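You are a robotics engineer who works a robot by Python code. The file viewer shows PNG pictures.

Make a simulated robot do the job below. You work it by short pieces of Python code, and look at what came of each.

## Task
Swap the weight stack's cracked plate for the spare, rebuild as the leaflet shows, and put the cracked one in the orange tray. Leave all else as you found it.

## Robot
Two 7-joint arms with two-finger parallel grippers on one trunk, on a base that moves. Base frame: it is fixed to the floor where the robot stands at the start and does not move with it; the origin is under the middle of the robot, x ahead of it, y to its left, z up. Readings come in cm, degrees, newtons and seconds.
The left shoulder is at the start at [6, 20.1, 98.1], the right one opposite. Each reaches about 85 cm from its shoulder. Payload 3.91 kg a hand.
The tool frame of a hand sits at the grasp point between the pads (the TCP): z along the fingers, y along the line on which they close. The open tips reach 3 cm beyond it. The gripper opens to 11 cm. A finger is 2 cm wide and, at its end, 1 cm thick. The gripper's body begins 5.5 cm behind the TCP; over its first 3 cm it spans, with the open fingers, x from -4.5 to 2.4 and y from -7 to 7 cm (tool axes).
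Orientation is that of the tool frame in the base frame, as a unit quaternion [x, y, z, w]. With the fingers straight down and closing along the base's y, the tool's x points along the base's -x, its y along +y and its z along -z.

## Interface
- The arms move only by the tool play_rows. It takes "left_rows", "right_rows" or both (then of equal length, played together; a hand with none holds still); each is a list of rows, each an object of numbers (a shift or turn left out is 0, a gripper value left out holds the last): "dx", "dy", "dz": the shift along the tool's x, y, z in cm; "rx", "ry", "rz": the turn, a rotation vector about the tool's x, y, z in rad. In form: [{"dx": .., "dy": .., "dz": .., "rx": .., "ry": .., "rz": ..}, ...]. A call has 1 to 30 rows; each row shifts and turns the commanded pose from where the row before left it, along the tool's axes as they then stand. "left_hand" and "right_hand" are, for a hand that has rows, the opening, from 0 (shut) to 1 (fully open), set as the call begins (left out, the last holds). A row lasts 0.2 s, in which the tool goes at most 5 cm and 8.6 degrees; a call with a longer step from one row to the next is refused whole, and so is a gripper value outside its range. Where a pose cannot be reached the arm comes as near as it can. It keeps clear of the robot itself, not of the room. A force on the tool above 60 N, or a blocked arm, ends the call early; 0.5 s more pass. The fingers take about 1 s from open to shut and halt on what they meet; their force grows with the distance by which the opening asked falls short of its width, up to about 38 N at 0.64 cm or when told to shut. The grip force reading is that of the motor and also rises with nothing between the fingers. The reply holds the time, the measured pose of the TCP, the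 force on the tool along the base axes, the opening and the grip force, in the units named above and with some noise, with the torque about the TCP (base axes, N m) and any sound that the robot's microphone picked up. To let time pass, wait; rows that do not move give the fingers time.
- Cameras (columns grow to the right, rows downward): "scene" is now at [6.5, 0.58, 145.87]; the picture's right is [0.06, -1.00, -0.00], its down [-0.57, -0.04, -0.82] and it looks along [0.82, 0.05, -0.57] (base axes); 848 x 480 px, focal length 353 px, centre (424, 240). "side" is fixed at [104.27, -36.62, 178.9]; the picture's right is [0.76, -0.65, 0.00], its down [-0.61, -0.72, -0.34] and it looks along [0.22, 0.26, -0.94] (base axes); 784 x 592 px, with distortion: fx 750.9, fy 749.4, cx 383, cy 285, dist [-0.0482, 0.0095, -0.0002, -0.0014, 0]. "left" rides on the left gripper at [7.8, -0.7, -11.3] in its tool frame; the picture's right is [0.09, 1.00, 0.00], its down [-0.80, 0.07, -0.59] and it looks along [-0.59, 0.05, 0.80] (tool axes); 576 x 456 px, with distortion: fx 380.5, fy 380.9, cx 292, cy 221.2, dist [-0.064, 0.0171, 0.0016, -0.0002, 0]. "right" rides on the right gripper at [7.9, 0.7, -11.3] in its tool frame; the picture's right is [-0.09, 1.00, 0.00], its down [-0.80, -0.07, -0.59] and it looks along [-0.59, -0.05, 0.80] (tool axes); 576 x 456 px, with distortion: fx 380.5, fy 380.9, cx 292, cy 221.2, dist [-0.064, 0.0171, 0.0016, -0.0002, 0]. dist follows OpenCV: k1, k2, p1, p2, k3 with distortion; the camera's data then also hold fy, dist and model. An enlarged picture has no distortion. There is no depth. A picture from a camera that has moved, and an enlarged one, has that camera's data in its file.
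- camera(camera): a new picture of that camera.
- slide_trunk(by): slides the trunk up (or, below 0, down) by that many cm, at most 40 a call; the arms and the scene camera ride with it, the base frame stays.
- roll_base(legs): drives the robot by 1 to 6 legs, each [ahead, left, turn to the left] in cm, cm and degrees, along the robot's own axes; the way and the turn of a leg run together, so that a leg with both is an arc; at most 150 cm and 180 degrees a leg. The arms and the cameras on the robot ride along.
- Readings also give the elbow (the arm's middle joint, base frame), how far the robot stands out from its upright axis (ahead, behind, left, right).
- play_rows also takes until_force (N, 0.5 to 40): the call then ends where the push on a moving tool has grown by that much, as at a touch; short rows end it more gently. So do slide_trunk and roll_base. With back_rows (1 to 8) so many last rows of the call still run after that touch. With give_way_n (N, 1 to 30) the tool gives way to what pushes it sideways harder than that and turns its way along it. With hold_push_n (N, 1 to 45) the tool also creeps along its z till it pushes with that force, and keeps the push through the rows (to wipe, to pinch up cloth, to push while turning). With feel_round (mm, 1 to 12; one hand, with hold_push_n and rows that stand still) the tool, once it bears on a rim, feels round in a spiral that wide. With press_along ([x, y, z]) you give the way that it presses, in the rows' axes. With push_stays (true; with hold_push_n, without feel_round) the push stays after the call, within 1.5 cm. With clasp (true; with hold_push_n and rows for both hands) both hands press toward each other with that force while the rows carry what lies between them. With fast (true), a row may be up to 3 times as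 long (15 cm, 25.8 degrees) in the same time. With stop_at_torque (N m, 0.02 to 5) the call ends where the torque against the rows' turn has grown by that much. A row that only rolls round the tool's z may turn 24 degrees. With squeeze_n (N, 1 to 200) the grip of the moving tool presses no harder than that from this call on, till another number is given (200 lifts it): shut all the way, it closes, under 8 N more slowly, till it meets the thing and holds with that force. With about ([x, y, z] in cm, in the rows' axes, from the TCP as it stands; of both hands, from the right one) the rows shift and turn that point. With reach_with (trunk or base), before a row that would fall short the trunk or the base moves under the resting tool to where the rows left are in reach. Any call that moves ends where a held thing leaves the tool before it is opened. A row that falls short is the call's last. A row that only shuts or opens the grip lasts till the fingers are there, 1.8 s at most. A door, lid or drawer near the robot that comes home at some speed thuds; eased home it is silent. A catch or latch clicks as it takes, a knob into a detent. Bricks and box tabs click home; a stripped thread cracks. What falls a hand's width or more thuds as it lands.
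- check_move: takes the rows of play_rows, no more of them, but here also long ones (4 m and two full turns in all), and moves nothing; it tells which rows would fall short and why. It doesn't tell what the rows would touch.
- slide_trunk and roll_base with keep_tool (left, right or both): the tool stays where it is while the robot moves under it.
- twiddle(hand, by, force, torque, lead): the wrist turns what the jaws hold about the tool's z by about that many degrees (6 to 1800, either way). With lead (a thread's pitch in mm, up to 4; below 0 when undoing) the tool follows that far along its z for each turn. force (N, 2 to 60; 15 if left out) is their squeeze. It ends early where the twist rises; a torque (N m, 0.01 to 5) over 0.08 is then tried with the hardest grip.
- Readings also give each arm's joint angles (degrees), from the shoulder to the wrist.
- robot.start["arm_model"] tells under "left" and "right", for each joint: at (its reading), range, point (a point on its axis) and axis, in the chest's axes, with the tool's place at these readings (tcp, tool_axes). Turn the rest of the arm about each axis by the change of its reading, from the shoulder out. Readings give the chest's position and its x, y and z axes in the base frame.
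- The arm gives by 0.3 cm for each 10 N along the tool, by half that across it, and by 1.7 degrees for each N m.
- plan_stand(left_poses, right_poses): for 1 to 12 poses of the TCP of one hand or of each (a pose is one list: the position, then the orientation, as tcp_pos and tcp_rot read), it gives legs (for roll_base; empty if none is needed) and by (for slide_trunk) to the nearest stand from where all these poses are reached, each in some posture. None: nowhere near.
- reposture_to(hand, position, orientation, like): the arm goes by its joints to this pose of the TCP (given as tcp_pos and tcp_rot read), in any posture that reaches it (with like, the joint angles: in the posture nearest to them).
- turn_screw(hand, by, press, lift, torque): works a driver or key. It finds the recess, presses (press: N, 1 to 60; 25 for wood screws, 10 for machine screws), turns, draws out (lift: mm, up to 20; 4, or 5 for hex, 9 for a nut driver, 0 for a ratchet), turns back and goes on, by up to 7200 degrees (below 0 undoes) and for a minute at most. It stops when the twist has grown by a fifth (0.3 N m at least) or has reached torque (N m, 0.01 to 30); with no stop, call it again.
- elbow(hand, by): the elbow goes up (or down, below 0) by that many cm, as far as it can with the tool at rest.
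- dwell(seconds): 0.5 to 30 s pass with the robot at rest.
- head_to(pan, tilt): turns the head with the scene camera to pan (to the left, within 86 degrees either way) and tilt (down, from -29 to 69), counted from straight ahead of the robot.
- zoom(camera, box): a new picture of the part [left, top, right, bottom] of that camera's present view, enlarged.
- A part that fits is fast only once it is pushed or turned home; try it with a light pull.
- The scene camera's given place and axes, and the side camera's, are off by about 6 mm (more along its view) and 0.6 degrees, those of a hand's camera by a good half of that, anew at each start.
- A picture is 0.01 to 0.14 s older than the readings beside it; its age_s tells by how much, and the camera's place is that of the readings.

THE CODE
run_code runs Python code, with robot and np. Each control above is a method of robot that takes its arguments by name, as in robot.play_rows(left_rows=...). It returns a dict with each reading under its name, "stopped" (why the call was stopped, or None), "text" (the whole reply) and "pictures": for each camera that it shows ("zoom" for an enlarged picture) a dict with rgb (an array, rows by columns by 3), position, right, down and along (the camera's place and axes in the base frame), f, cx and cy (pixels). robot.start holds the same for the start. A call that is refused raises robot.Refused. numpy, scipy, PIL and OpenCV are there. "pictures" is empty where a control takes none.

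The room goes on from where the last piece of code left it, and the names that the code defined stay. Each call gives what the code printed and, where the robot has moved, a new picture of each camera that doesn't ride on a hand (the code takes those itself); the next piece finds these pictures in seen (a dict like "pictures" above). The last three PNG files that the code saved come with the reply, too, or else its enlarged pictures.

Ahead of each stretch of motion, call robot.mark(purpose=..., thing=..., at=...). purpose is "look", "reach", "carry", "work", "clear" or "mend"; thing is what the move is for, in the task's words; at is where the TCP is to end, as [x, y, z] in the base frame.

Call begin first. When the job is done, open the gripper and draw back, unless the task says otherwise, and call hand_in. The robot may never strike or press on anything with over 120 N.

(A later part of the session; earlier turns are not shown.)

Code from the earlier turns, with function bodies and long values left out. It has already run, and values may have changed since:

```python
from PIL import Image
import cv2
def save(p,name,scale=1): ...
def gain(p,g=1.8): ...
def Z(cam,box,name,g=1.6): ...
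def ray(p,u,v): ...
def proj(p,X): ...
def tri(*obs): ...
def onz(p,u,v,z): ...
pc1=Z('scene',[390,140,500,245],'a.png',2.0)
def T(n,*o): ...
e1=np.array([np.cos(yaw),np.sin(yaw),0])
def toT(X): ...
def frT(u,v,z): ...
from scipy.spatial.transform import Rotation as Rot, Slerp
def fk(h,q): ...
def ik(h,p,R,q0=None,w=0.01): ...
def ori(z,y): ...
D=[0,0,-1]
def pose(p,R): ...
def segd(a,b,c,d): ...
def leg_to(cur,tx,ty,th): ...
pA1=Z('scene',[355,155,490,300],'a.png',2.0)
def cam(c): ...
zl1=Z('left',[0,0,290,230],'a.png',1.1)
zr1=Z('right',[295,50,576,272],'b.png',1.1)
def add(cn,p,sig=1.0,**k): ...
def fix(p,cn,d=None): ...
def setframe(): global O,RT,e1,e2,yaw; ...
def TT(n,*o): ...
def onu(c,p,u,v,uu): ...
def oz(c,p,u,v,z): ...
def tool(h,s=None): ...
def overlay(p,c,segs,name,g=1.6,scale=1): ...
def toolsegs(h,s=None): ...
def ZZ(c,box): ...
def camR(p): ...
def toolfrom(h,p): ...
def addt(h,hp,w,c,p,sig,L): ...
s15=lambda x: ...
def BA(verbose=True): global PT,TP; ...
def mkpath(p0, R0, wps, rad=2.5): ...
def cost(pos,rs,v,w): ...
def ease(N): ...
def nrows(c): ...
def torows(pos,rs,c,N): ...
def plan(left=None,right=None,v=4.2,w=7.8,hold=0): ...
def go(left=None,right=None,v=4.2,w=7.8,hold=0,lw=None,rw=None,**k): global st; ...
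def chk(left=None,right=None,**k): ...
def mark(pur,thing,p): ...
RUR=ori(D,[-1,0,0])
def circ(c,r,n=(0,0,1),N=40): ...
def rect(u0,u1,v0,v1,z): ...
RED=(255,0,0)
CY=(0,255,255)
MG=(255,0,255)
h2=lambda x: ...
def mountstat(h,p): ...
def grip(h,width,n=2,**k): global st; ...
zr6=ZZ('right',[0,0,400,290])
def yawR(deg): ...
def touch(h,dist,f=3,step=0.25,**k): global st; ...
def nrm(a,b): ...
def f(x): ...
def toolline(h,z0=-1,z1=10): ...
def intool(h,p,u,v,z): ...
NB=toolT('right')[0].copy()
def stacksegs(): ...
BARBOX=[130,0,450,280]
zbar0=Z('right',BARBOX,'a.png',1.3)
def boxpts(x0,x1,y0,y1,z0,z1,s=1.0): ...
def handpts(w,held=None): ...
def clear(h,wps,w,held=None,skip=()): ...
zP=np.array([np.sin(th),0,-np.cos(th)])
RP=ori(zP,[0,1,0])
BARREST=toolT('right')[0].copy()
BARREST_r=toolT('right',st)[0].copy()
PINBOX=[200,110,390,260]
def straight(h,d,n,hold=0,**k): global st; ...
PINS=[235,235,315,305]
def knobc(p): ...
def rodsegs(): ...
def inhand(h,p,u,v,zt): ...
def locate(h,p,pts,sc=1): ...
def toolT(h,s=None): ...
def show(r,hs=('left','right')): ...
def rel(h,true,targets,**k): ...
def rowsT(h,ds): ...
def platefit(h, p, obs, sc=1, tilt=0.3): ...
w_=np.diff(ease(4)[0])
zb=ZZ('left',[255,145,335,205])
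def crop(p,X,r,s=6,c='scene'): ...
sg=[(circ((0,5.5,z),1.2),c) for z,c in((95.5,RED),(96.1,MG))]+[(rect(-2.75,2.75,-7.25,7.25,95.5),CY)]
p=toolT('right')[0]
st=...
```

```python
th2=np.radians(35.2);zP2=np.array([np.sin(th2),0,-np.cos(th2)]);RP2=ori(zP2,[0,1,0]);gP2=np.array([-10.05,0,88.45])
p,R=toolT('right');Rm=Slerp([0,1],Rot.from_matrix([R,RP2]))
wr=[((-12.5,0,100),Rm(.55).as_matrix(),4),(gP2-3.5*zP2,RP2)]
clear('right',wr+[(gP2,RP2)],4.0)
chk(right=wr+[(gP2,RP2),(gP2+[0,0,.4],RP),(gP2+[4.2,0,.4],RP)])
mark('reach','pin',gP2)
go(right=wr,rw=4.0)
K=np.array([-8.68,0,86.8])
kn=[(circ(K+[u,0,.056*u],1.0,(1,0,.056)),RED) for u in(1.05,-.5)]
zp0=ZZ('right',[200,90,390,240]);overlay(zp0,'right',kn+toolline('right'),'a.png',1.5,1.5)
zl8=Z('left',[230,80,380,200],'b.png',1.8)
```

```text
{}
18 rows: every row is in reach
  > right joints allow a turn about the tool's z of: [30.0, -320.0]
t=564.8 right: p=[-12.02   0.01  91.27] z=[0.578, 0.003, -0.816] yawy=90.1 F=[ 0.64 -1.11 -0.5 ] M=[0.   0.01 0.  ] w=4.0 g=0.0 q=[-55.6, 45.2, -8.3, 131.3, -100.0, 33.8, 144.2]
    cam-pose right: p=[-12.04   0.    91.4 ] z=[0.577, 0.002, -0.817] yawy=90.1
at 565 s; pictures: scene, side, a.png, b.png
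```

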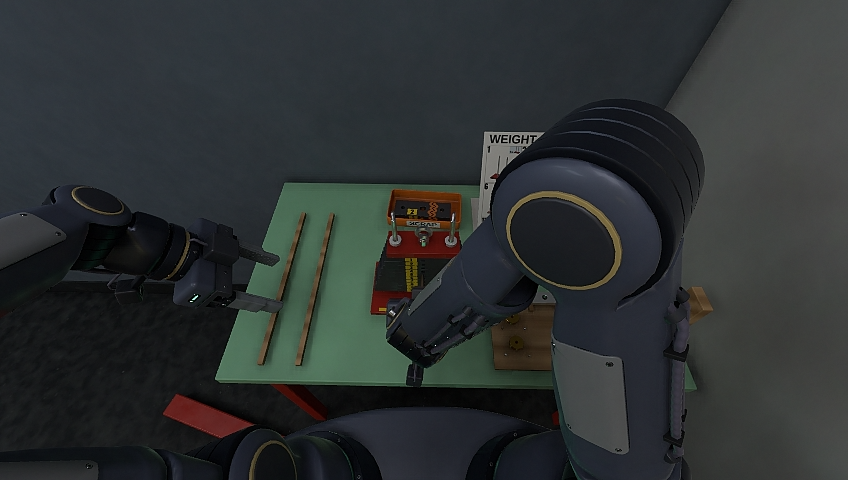

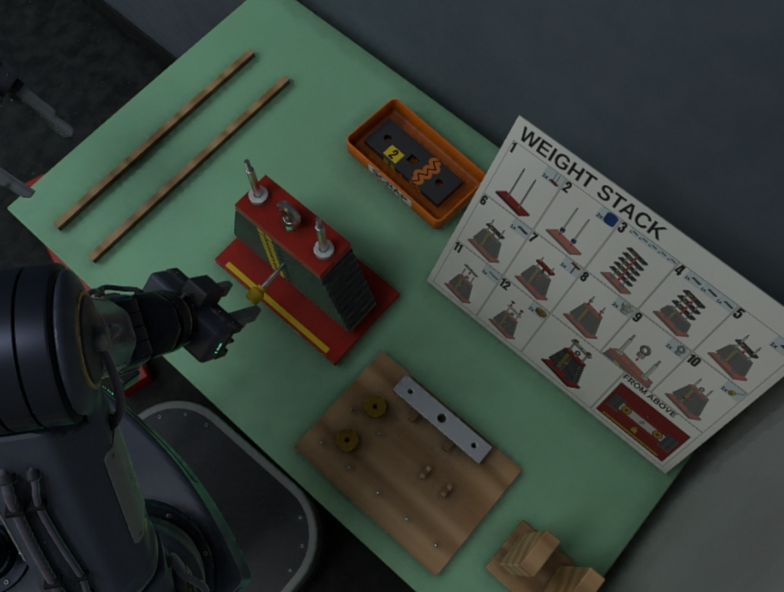

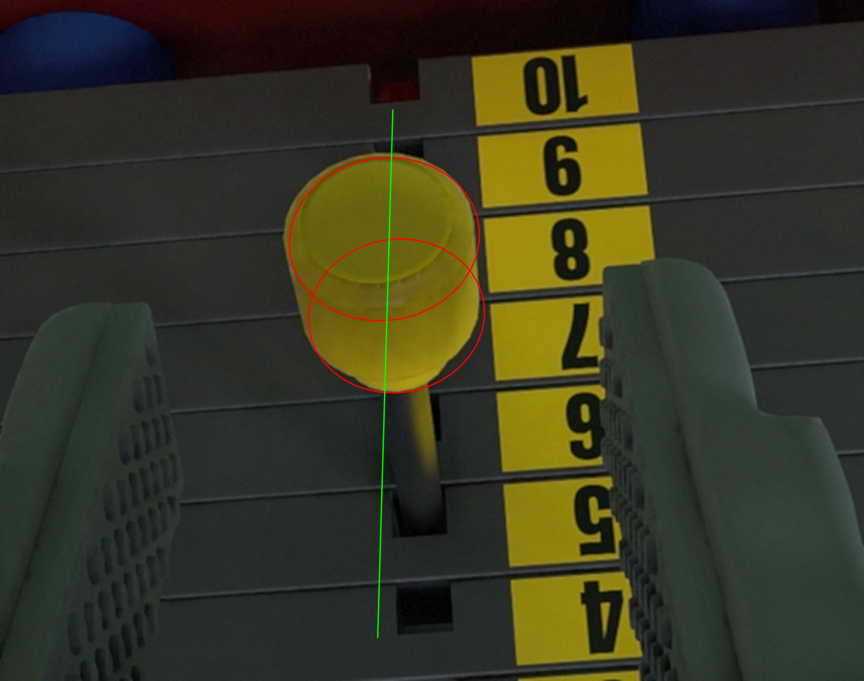

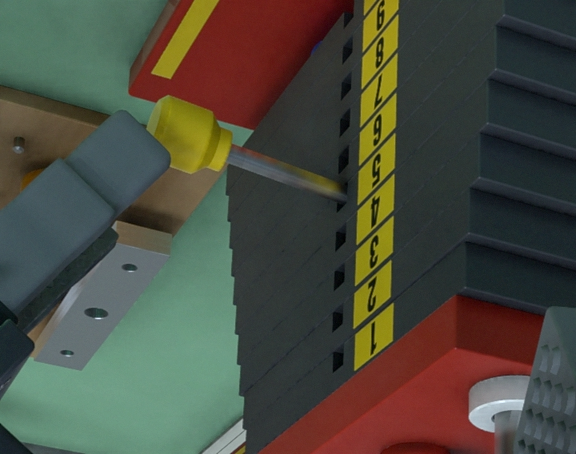

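```python
st=robot.play_rows(right_rows=[dict(dz=float(3.55*a),dy=float(-.04*a),dx=float(.05*a)) for a in w_]);show(st,['right'])
if not st['stopped']: grip('right',0,n=3,squeeze_n=30)
zpin3=Z('right',PINBOX,'a.png',1.8)
pp=Z('side',PINS,'c.png',1.8)
```

```text
> right joints allow a turn about the tool's z of: [30.0, -360.0]
t=566.1 right: p=[-10.07   0.03  88.22] z=[0.577, 0.001, -0.816] yawy=90.1 F=[-0.04  0.41 -0.1 ] M=[-0.03  0.06  0.  ] w=4.0 g=0.0 q=[-51.2, 51.5, -8.4, 128.6, -109.8, 34.0, 151.3]
    cam-pose right: p=[-10.05  -0.02  88.4 ] z=[0.576, 0.002, -0.817] yawy=90.1
  > right joints allow a turn about the tool's z of: [30.0, -360.0]
t=567.6 right: p=[-10.08   0.06  88.18] z=[0.575, -0.0, -0.818] yawy=90.1 F=[-1.31  0.7   0.3 ] M=[-0.   -0.08 -0.02] w=1.85 g=28.0 q=[-51.3, 51.6, -8.4, 128.4, -109.2, 34.0, 150.8]
    cam-pose right: p=[-10.02  -0.03  88.33] z=[0.575, 0.0, -0.818] yawy=90.1
at 568 s; pictures: scene, side, a.png, c.png
```

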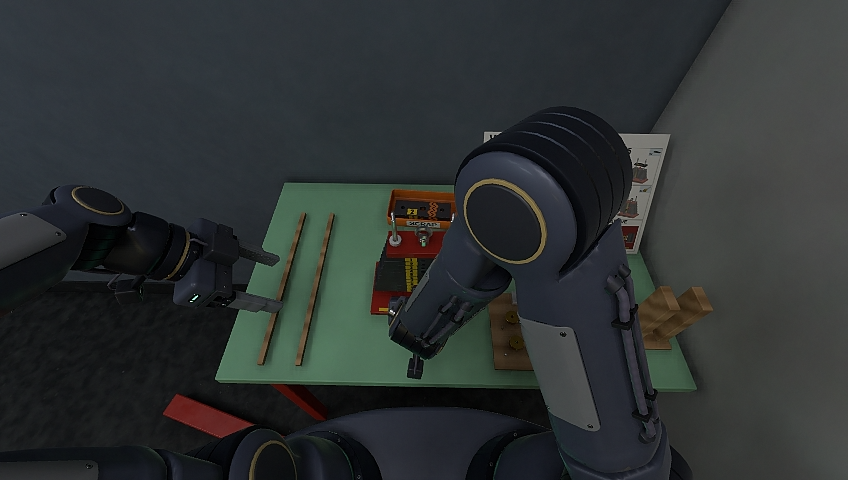

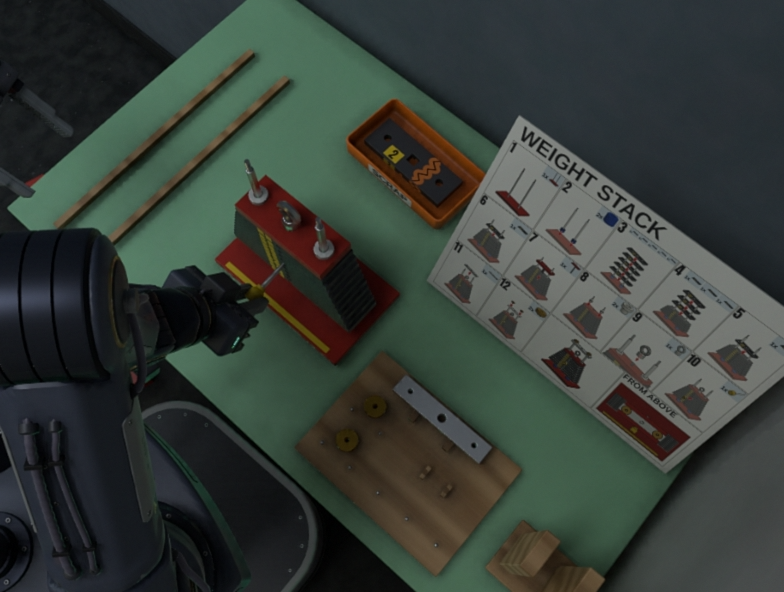

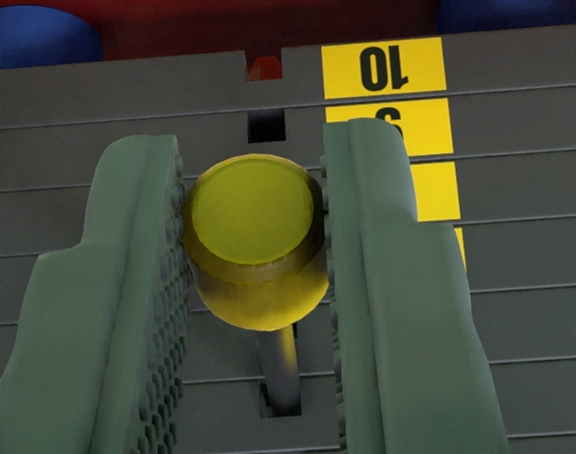

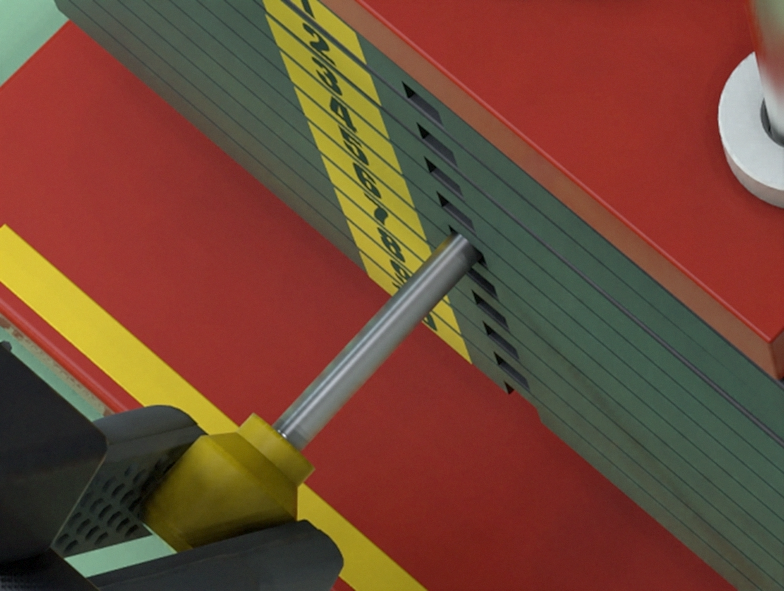

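```python
p,R=toolT('right')
mark('work','pin',(-5.85,0,88.85))
lv=np.array([p[0]+.12,p[1]-.04,p[2]+.55])
a=plan(right=[(lv,RP)],v=.35,w=2)['right_rows']
push=[dict(zip(('dx','dy','dz'),map(float,RP.T@np.array([d,0,0])))) for d in[.15]*4+[.3]*11+[.15]*4]
st=robot.play_rows(right_rows=a+push,until_force=8,right_hand=0);show(st,['right'])
zpin4=Z('right',PINBOX,'a.png',1.8)
pp=Z('side',PINS,'c.png',1.8)
zl8=Z('left',[260,90,400,200],'b.png',1.8)
```

```text
STOPPED: stopped in row 22 (right hand): the force on the tool changed by as much as was asked; the commanded pose now lies on the row's line, as far along as the tool got
  > right joints allow a turn about the tool's z of: [40.0, -360.0]
  > stopped in row 22 (right hand): the force on the tool changed by as much as was asked; the commanded pose now lies on the row's line, as far along as the tool got
t=572.9 right: p=[-5.77 -0.09 88.79] z=[0.528, 0.001, -0.849] yawy=89.9 F=[-3.34 -0.   -0.1 ] M=[-0.    0.06 -0.01] w=1.85 g=27.9 q=[-47.1, 50.0, -11.6, 121.5, -99.5, 26.6, 133.7]
    cam-pose right: p=[-5.82  0.05 88.91] z=[0.529, 0.002, -0.849] yawy=90.1
at 573 s; pictures: scene, side, a.png, c.png, b.png
```

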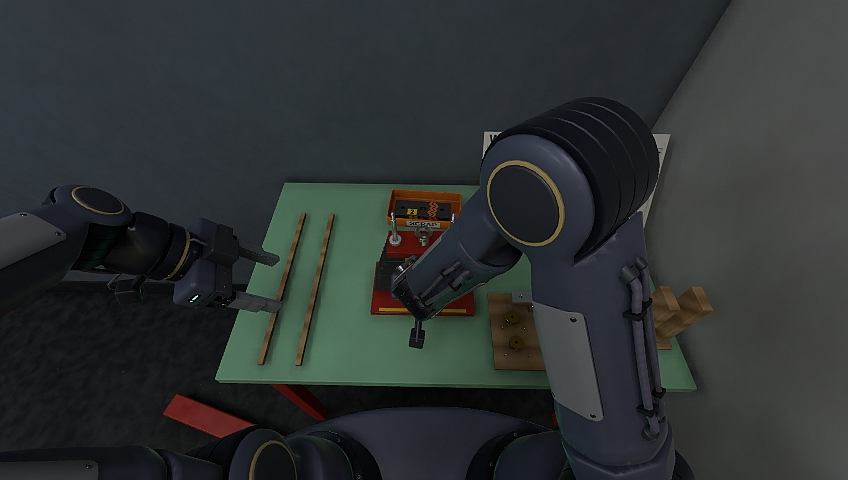

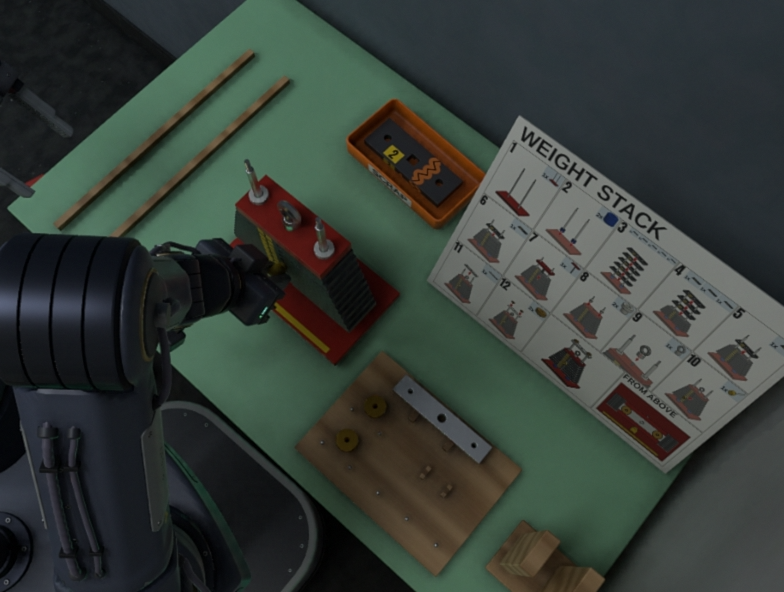

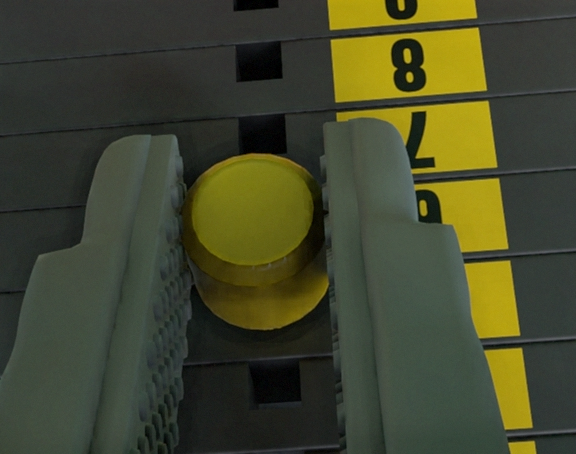

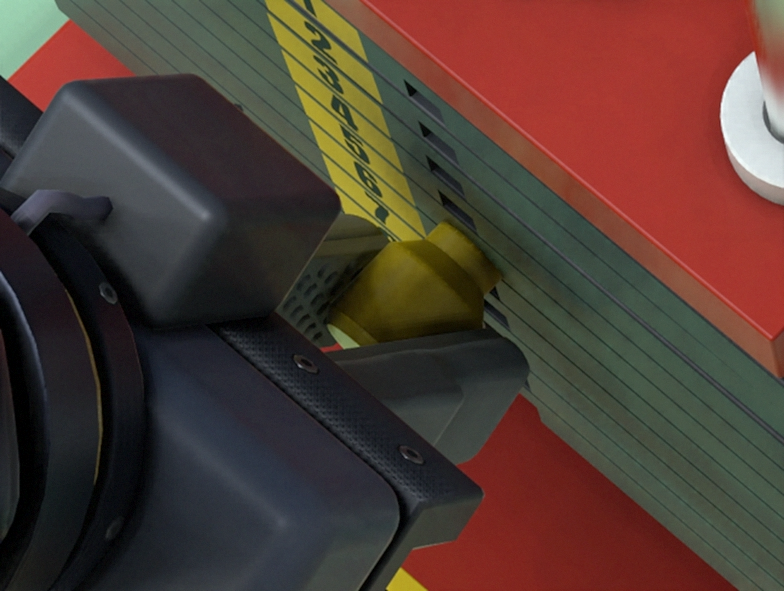

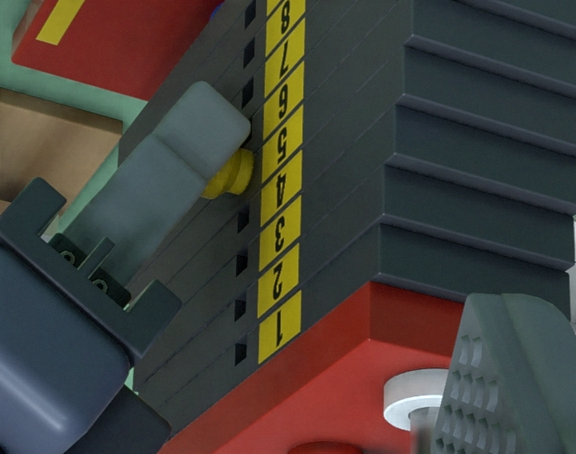

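```python
st=robot.play_rows(right_rows=[dict(zip(('dx','dy','dz'),map(float,RP.T@np.array([d,0,0])))) for d in[.08]*6],until_force=11,right_hand=0);show(st,['right'])
p,R=toolT('right')
mark('clear','pin',p)
grip('right',4.2,n=1)
p,R=toolT('right');Rm=Slerp([0,1],Rot.from_matrix([R,RUR]))
bp=(BARREST+BARREST_r)/2;print(bp)
wr=[(p-3.5*zP,RP,2),((-12,-13,93),Rm(.4).as_matrix(),7),((bp[0]-.3,bp[1],89),RUR,3),((bp[0],bp[1],84.5),RUR)]
clear('right',wr,4.2)
chk(right=wr+[((bp[0],bp[1],80.7),RUR)])
```

```text
> right joints allow a turn about the tool's z of: [40.0, -360.0]
t=574.3 right: p=[-5.74 -0.09 88.8 ] z=[0.52, 0.002, -0.854] yawy=90.0 F=[-13.41  -0.41   0.3 ] M=[-0.02  0.22 -0.01] w=1.85 g=28.1 q=[-46.8, 49.9, -11.6, 121.1, -98.3, 26.1, 132.1]
    cam-pose right: p=[-5.78 -0.11 88.98] z=[0.523, 0.0, -0.853] yawy=90.1
  > right joints allow a turn about the tool's z of: [40.0, -360.0]
t=576.0 right: p=[-5.73 -0.07 88.81] z=[0.52, -0.0, -0.854] yawy=90.0 F=[ 0.31 -0.65  0.2 ] M=[ 0.01 -0.01  0.05] w=4.18 g=0.1 q=[-46.9, 49.8, -11.5, 121.1, -97.6, 26.2, 131.5]
    cam-pose right: p=[-5.86 -0.05 88.91] z=[0.518, -0.001, -0.855] yawy=90.0
[ -3.32 -28.17  80.8 ]
{('fing', 'upper'): (np.float64(0.67), 0.0), ('fing', 'lower'): (np.float64(1.05), 0.0), ('body', 'top'): (np.float64(2.09), 0.0), ('fing', 'board'): (np.float64(2.3), 4.0)}
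18 rows: every row is in reach
at 576 s; pictures: scene, side
```

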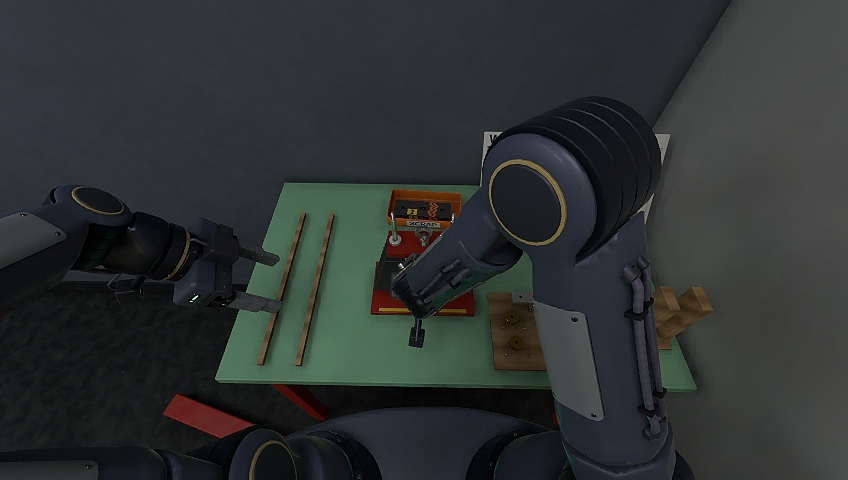

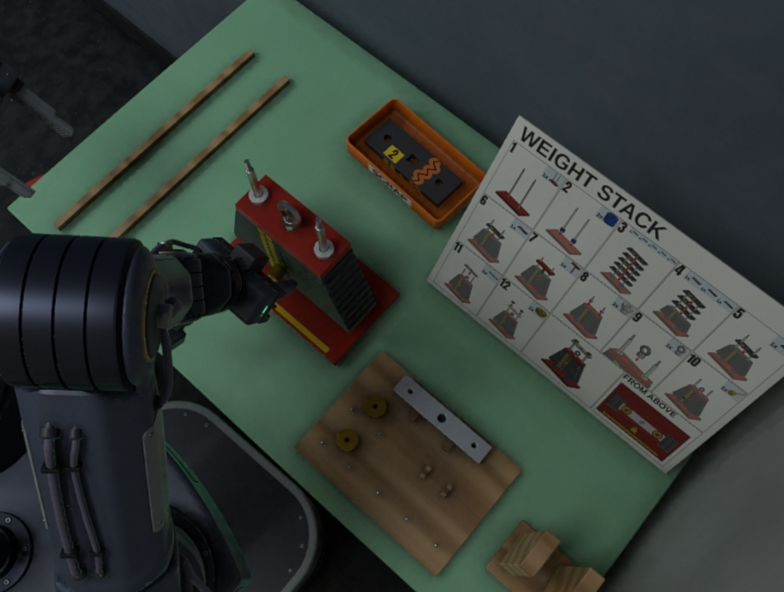

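```python
mark('reach','crossbar',(bp[0],bp[1],80.7))
go(right=wr)
zc0=Z('right',BARBOX,'a.png',1.3);save(gain(zc0,1.3),'a.png',2)
pp=Z('side',[245,240,315,300],'c.png',1.8)
```

```text
> right joints allow a turn about the tool's z of: [320.0, -120.0]
t=580.5 right: p=[ -2.65 -28.06  84.29] z=[0.012, 0.005, -1.0] yawy=179.7 F=[ 0.7   1.31 -0.8 ] M=[-0.02  0.   -0.03] w=4.18 g=0.0 q=[23.2, 40.4, 13.3, 107.8, -49.4, 37.7, -60.4]
    cam-pose right: p=[ -2.7  -28.08  84.36] z=[0.013, 0.005, -1.0] yawy=179.7
at 581 s; pictures: scene, side, a.png, c.png
```

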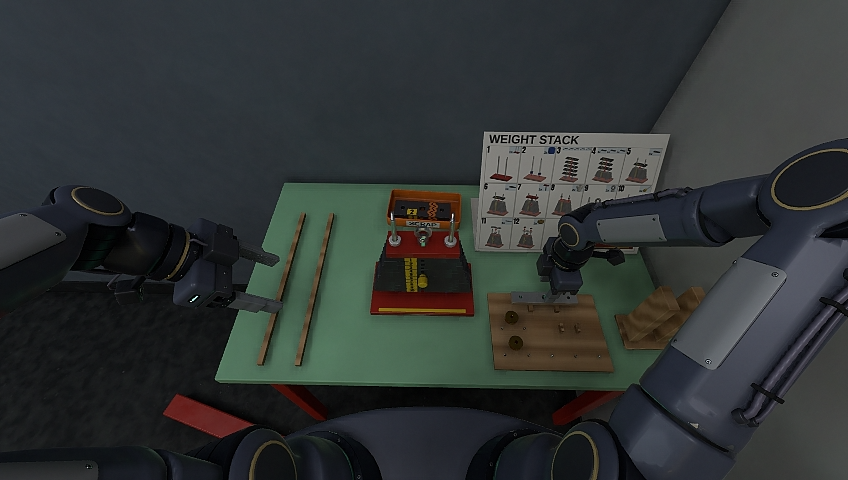

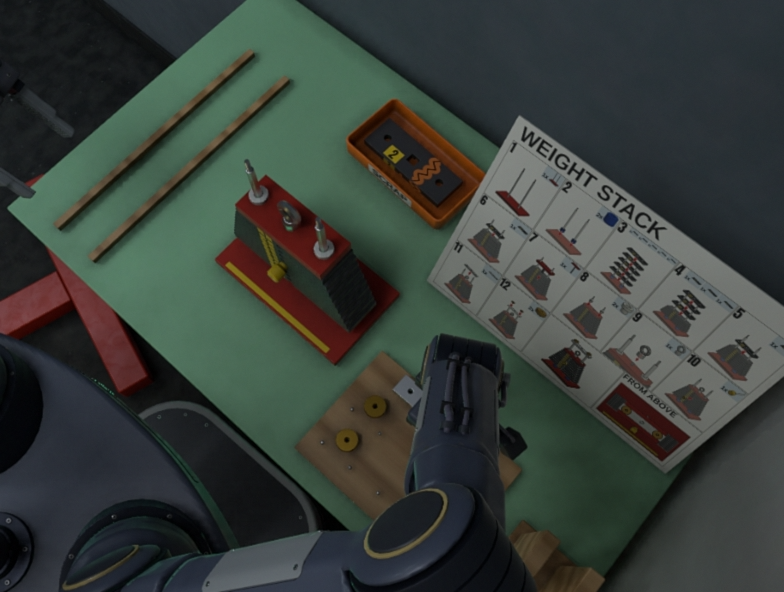

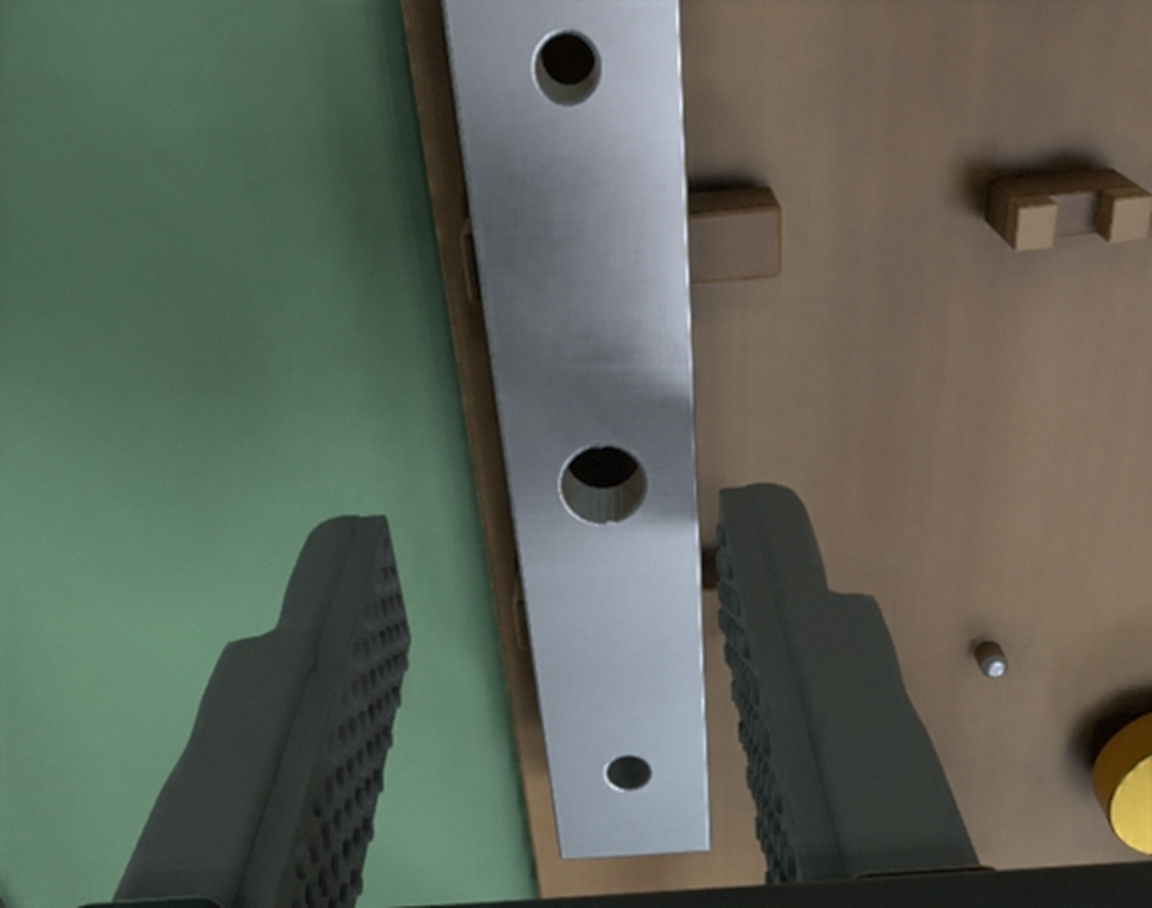

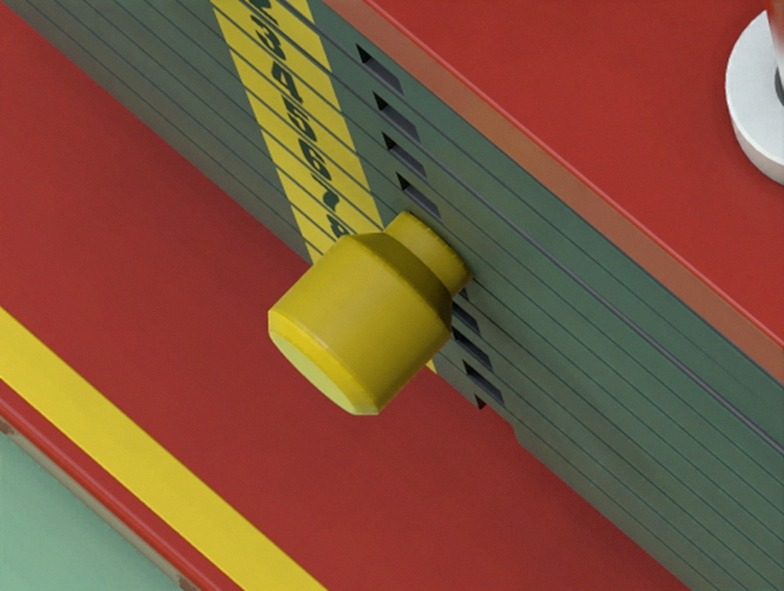

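```python
x=platefit('right',zc0,[((5.5,0,0),566,67),((0,0,0),603,484),((-5.5,0,0),628,772)],2,tilt=1)
print('ref',inhand('right',zbar0,250,68,1.6),inhand('right',zbar0,278,309,1.6))
p,R=toolT('right');cB=p+R@x[:3];print(cB)
yB=R@Rot.from_rotvec(np.radians([0,0,x[5]])).apply([0,1,0]);RB=ori(D,yB)
tg=cB+[0.04,0.0,1.6]
go(right=[((tg[0],tg[1],tg[2]+2),RB,1.5),(tg,RB)],v=2)
zc1=Z('right',BARBOX,'a.png',1.3)
```

```text
fit [ 0.14  0.63  5.2   0.    0.04 -0.29] res 0.1
ref [ 5.58 -0.01  1.6 ] [ 0.06 -0.01  1.6 ]
[ -3.24 -28.18  79.11]
  > right joints allow a turn about the tool's z of: [330.0, -120.0]
t=581.6 right: p=[ -3.34 -28.32  80.61] z=[0.001, -0.004, -1.0] yawy=-179.8 F=[ 0.58  0.52 -0.5 ] M=[-0.01 -0.03  0.03] w=4.18 g=0.1 q=[22.3, 45.1, 9.6, 107.8, -53.7, 33.3, -57.4]
    cam-pose right: p=[ -3.44 -28.19  80.88] z=[0.002, -0.005, -1.0] yawy=-179.9
at 582 s; pictures: scene, side, a.png
```

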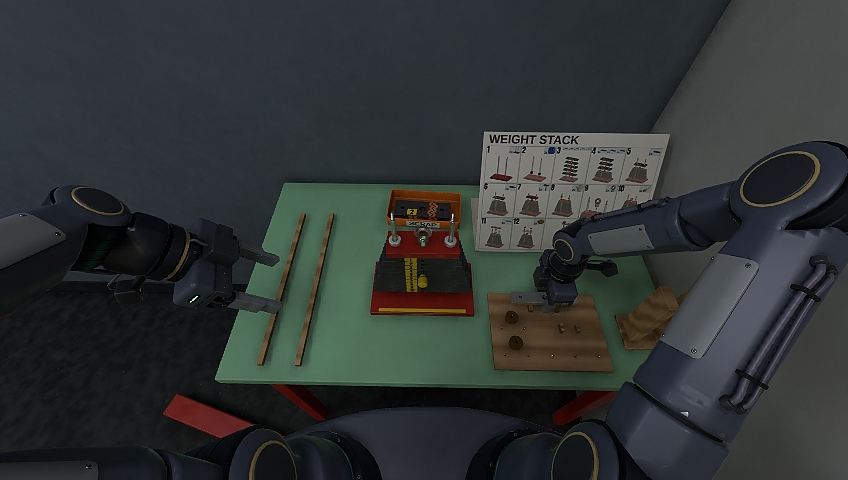

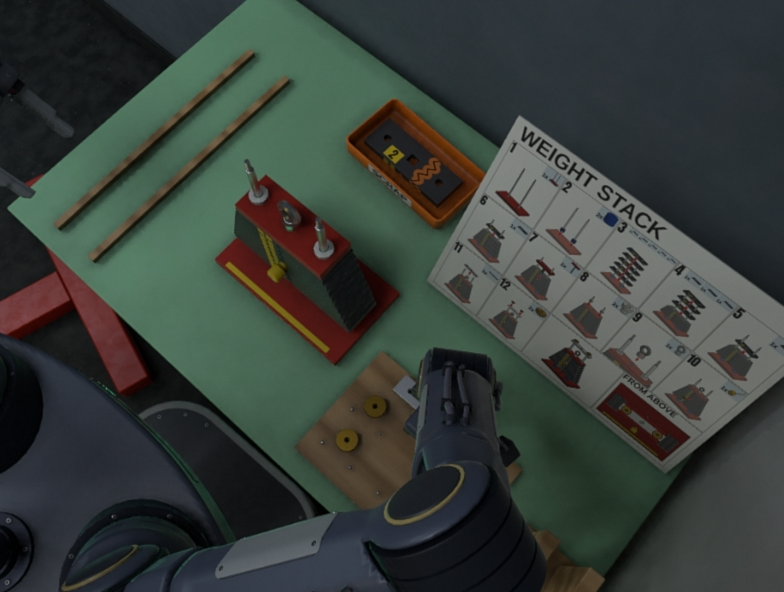

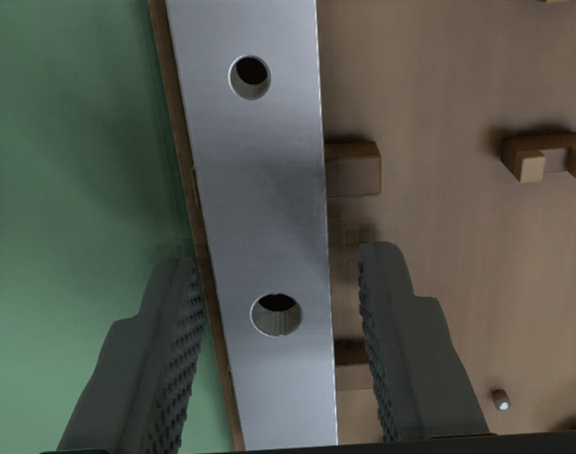

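```python
grip('right',0,n=3,squeeze_n=30)
mark('carry','crossbar',(0,-0.1,105.3))
straight('right',(0,0,1.5),5,until_force=10,right_hand=0)
zc2=Z('right',BARBOX,'c.png',1.3)
p=toolT('right')[0]
heldB=boxpts(-7.5,7.5,-1.4,1.4,1.6,2.6,.7)
wr=[((-2.5,-27,110),RUR,10),((0,-0.1,110),RUR,1.5),((0,-0.1,107.9),RUR)]
clear('right',wr,2.8,heldB)
if not st['stopped'] and st['right_width']>2.5: go(right=wr,v=3.8,rw=0)
zc3=Z('right',BARBOX,'a.png',1.3)
pzB=Z('scene',[378,185,470,255],'b.png',2.0)
zh=ZZ('right',[240,10,300,80]);save(gain(zh,1.6),'c.png',1.0)
```

```text
> right joints allow a turn about the tool's z of: [330.0, -120.0]
t=582.9 right: p=[ -3.32 -28.22  80.81] z=[-0.002, -0.004, -1.0] yawy=-179.8 F=[0.67 0.41 0.7 ] M=[-0.01 -0.01  0.02] w=2.78 g=30.2 q=[22.4, 45.2, 9.8, 107.5, -53.3, 33.8, -57.8]
    cam-pose right: p=[ -3.29 -28.31  80.98] z=[-0.001, -0.004, -1.0] yawy=-179.9
  > right joints allow a turn about the tool's z of: [330.0, -120.0]
t=584.4 right: p=[ -3.13 -28.28  82.36] z=[-0.002, -0.004, -1.0] yawy=-179.8 F=[ 0.55  0.32 -0.2 ] M=[-0.01  0.01 -0.01] w=2.78 g=30.6 q=[22.6, 43.0, 11.1, 108.0, -51.7, 35.6, -58.9]
    cam-pose right: p=[ -3.27 -28.12  82.47] z=[-0.0, -0.005, -1.0] yawy=-179.9
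{('fing', 'board'): (np.float64(0.2), 0.0), ('held', 'board'): (np.float64(0.57), 0.0), ('held', 'rodR'): (np.float64(0.65), 3.0), ('held', 'rodL'): (np.float64(0.65), 3.0), ('fing', 'rodR'): (np.float64(2.37), 1.76)}
  > right joints allow a turn about the tool's z of: [270.0, -150.0]
t=588.6 right: p=[ -0.22  -0.08 107.91] z=[0.0, 0.003, -1.0] yawy=-180.0 F=[-0.17 -0.48 -1.1 ] M=[-0.01  0.01  0.04] w=2.78 g=30.3 q=[-13.5, 40.6, 29.9, 80.4, -34.9, 79.5, -37.8]
    cam-pose right: p=[ -0.2   -0.06 108.04] z=[0.001, 0.002, -1.0] yawy=-180.0
at 589 s; pictures: scene, side, a.png, b.png, c.png
```

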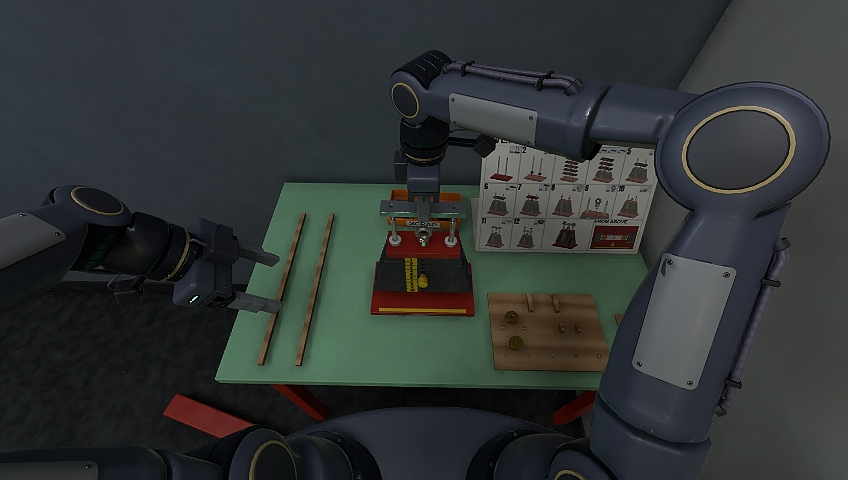

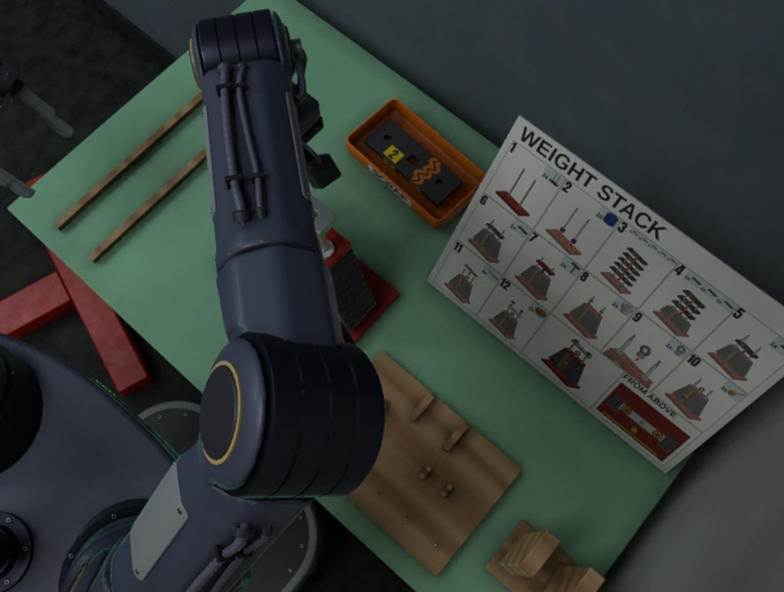

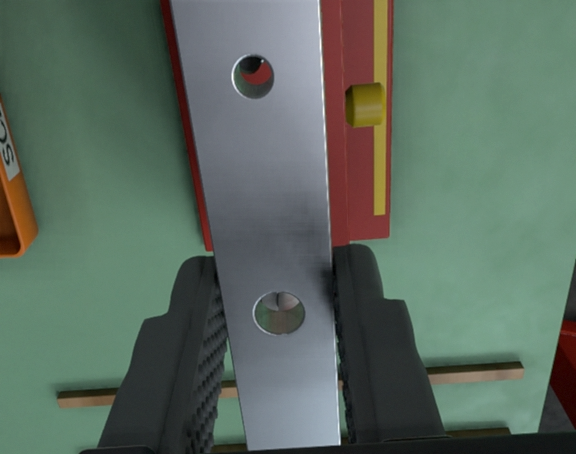

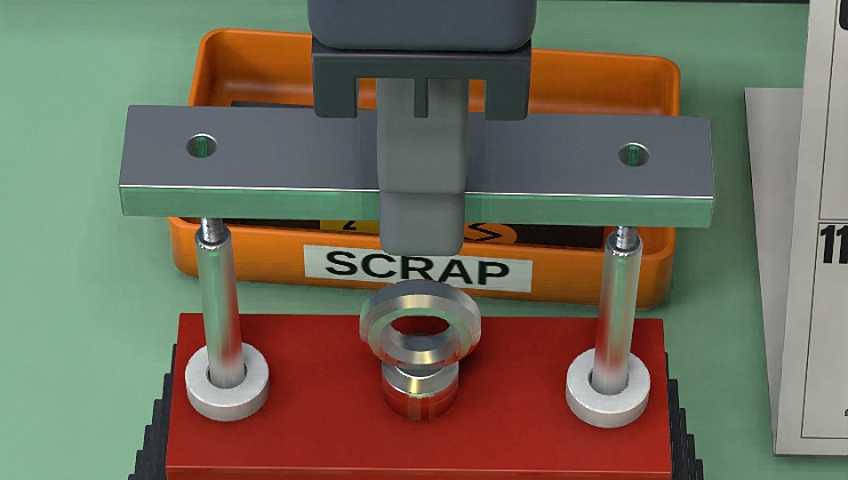

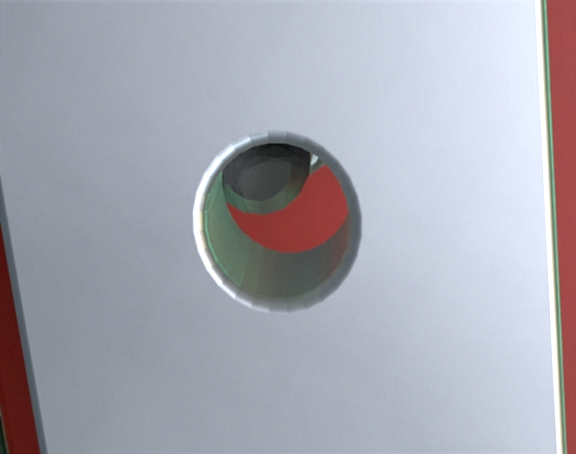

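```python
print('stud',inhand('right',zh,262,168,3.35),'hole top',inhand('right',zh,277,221,1.65),'bottom',inhand('right',zh,286,188,2.65),'mid',inhand('right',zc3,279,313,1.65))
zt=107.97-1.65
print('holes',oz('scene',pzB,202,145,zt),oz('scene',pzB,634,154,zt))
print('shoulders',oz('scene',pzB,213,238,102.65),oz('scene',pzB,625,245,102.65))
zl9=Z('left',[320,190,440,285],'a.png',1.8)
```

```text
stud [ 5.38 -0.15  3.35] hole top [5.42 0.02 1.65] bottom [5.39 0.02 2.65] mid [-0.09  0.    1.65]
holes [ -0.24   5.51 106.32] [ -0.31  -5.48 106.32]
shoulders [ -0.26   5.47 102.65] [ -0.27  -5.52 102.65]
at 589 s; pictures: a.png
```

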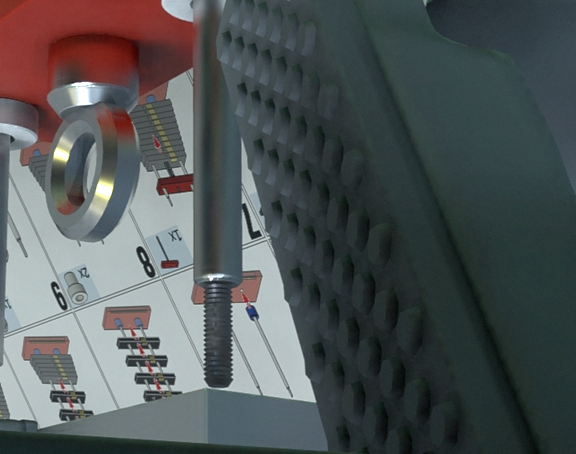

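```python
rows=rowsT('right',[(.11,0,-.1),(0.0,0,-.15)]+[(0,0,-.2)]*14);rows[0]['rz']=float(np.radians(-.25))
st=robot.play_rows(right_rows=rows,until_force=5,right_hand=0);show(st,['right'])
zc4=Z('right',BARBOX,'a.png',1.3)
pzB=Z('scene',[378,185,470,255],'b.png',2.0)
```

```text
STOPPED: stopped in row 16 (right hand): the force on the tool changed by as much as was asked; the commanded pose now lies on the row's line, as far along as the tool got
  > right joints allow a turn about the tool's z of: [270.0, -150.0]
  > stopped in row 16 (right hand): the force on the tool changed by as much as was asked; the commanded pose now lies on the row's line, as far along as the tool got
t=592.4 right: p=[  0.05  -0.33 105.39] z=[0.002, 0.001, -1.0] yawy=-179.8 F=[0.24 0.27 0.2 ] M=[-0.08 -0.04  0.  ] w=2.78 g=29.8 q=[-12.1, 42.3, 30.2, 82.7, -36.8, 76.3, -36.7]
    cam-pose right: p=[ -0.     0.05 105.41] z=[0.001, 0.003, -1.0] yawy=-179.9
at 592 s; pictures: scene, side, a.png, b.png
```

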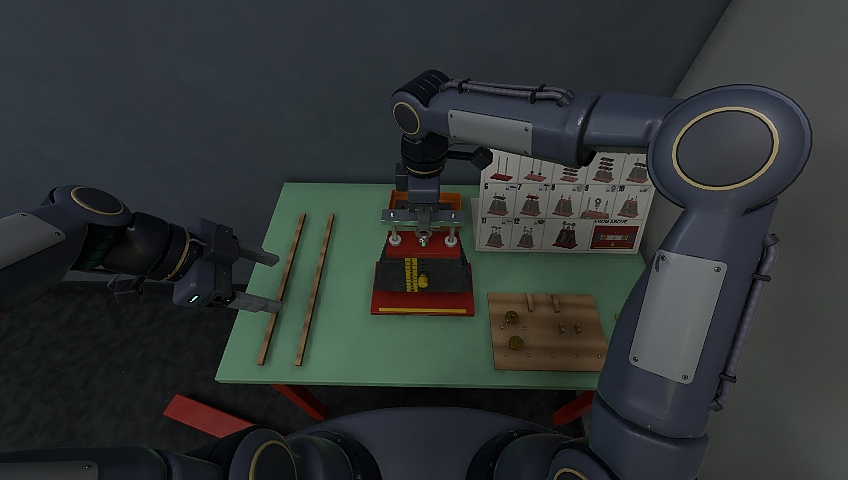

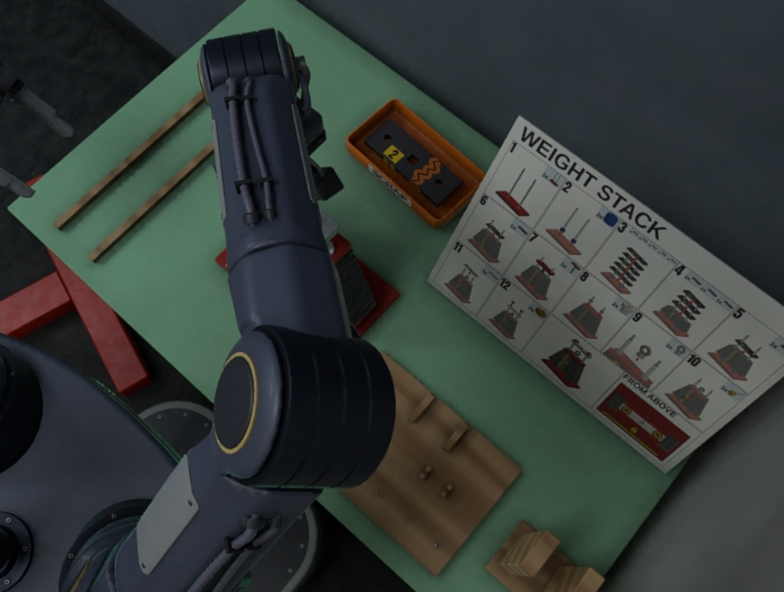

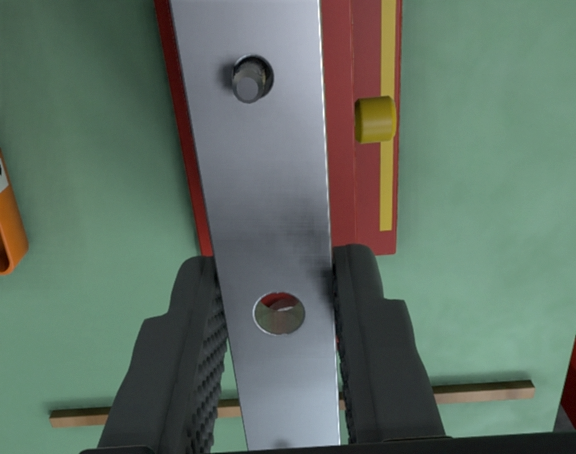

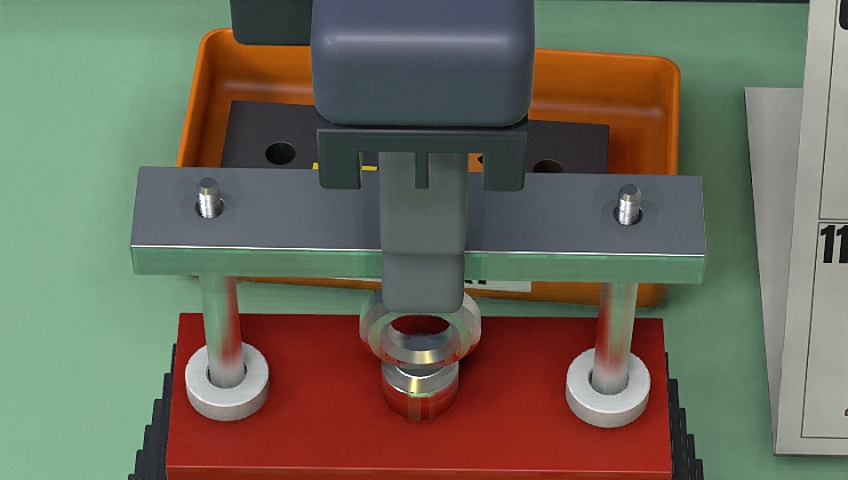

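```python
p=toolT('right')[0]
mark('clear','crossbar',p)
grip('right',4.4,n=1)
wr=[((p[0],p[1],109.5),RUR,2.5),((-11,-16,106),RUR,8),((NB[0],NB[1],89),RUR,4),((NB[0],NB[1],83.6),RUR)]
clear('right',wr,4.4)
mark('reach','left thumb nut',(NB[0],NB[1],80.1))
go(right=wr)
zn0=Z('right',[200,90,390,240],'a.png',1.5)
pzB=Z('scene',[378,185,470,255],'b.png',2.0)
```

```text
> right joints allow a turn about the tool's z of: [270.0, -150.0]
t=593.3 right: p=[  0.04  -0.29 105.36] z=[-0.001, 0.002, -1.0] yawy=-179.8 F=[ 0.51  0.73 -0.9 ] M=[-0.   -0.01 -0.01] w=4.38 g=0.1 q=[-12.2, 42.4, 30.2, 82.6, -36.8, 76.4, -36.7]
    cam-pose right: p=[  0.     0.08 105.37] z=[-0.0, 0.002, -1.0] yawy=-179.9
{('fing', 'rodR'): (np.float64(0.6), 1.36), ('fing', 'board'): (np.float64(1.4), 4.0), ('fing', 'eye'): (np.float64(2.4), 0.0)}
  > right joints allow a turn about the tool's z of: [330.0, -150.0]
t=596.6 right: p=[-13.53 -20.61  83.5 ] z=[0.002, 0.004, -1.0] yawy=-179.8 F=[ 0.59 -0.09 -1.  ] M=[-0.02  0.03 -0.02] w=4.38 g=0.1 q=[10.2, 37.8, 7.9, 130.6, -69.0, 26.6, -26.3]
    cam-pose right: p=[-13.52 -20.5   83.73] z=[0.002, 0.001, -1.0] yawy=-179.8
at 597 s; pictures: scene, side, a.png, b.png
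```

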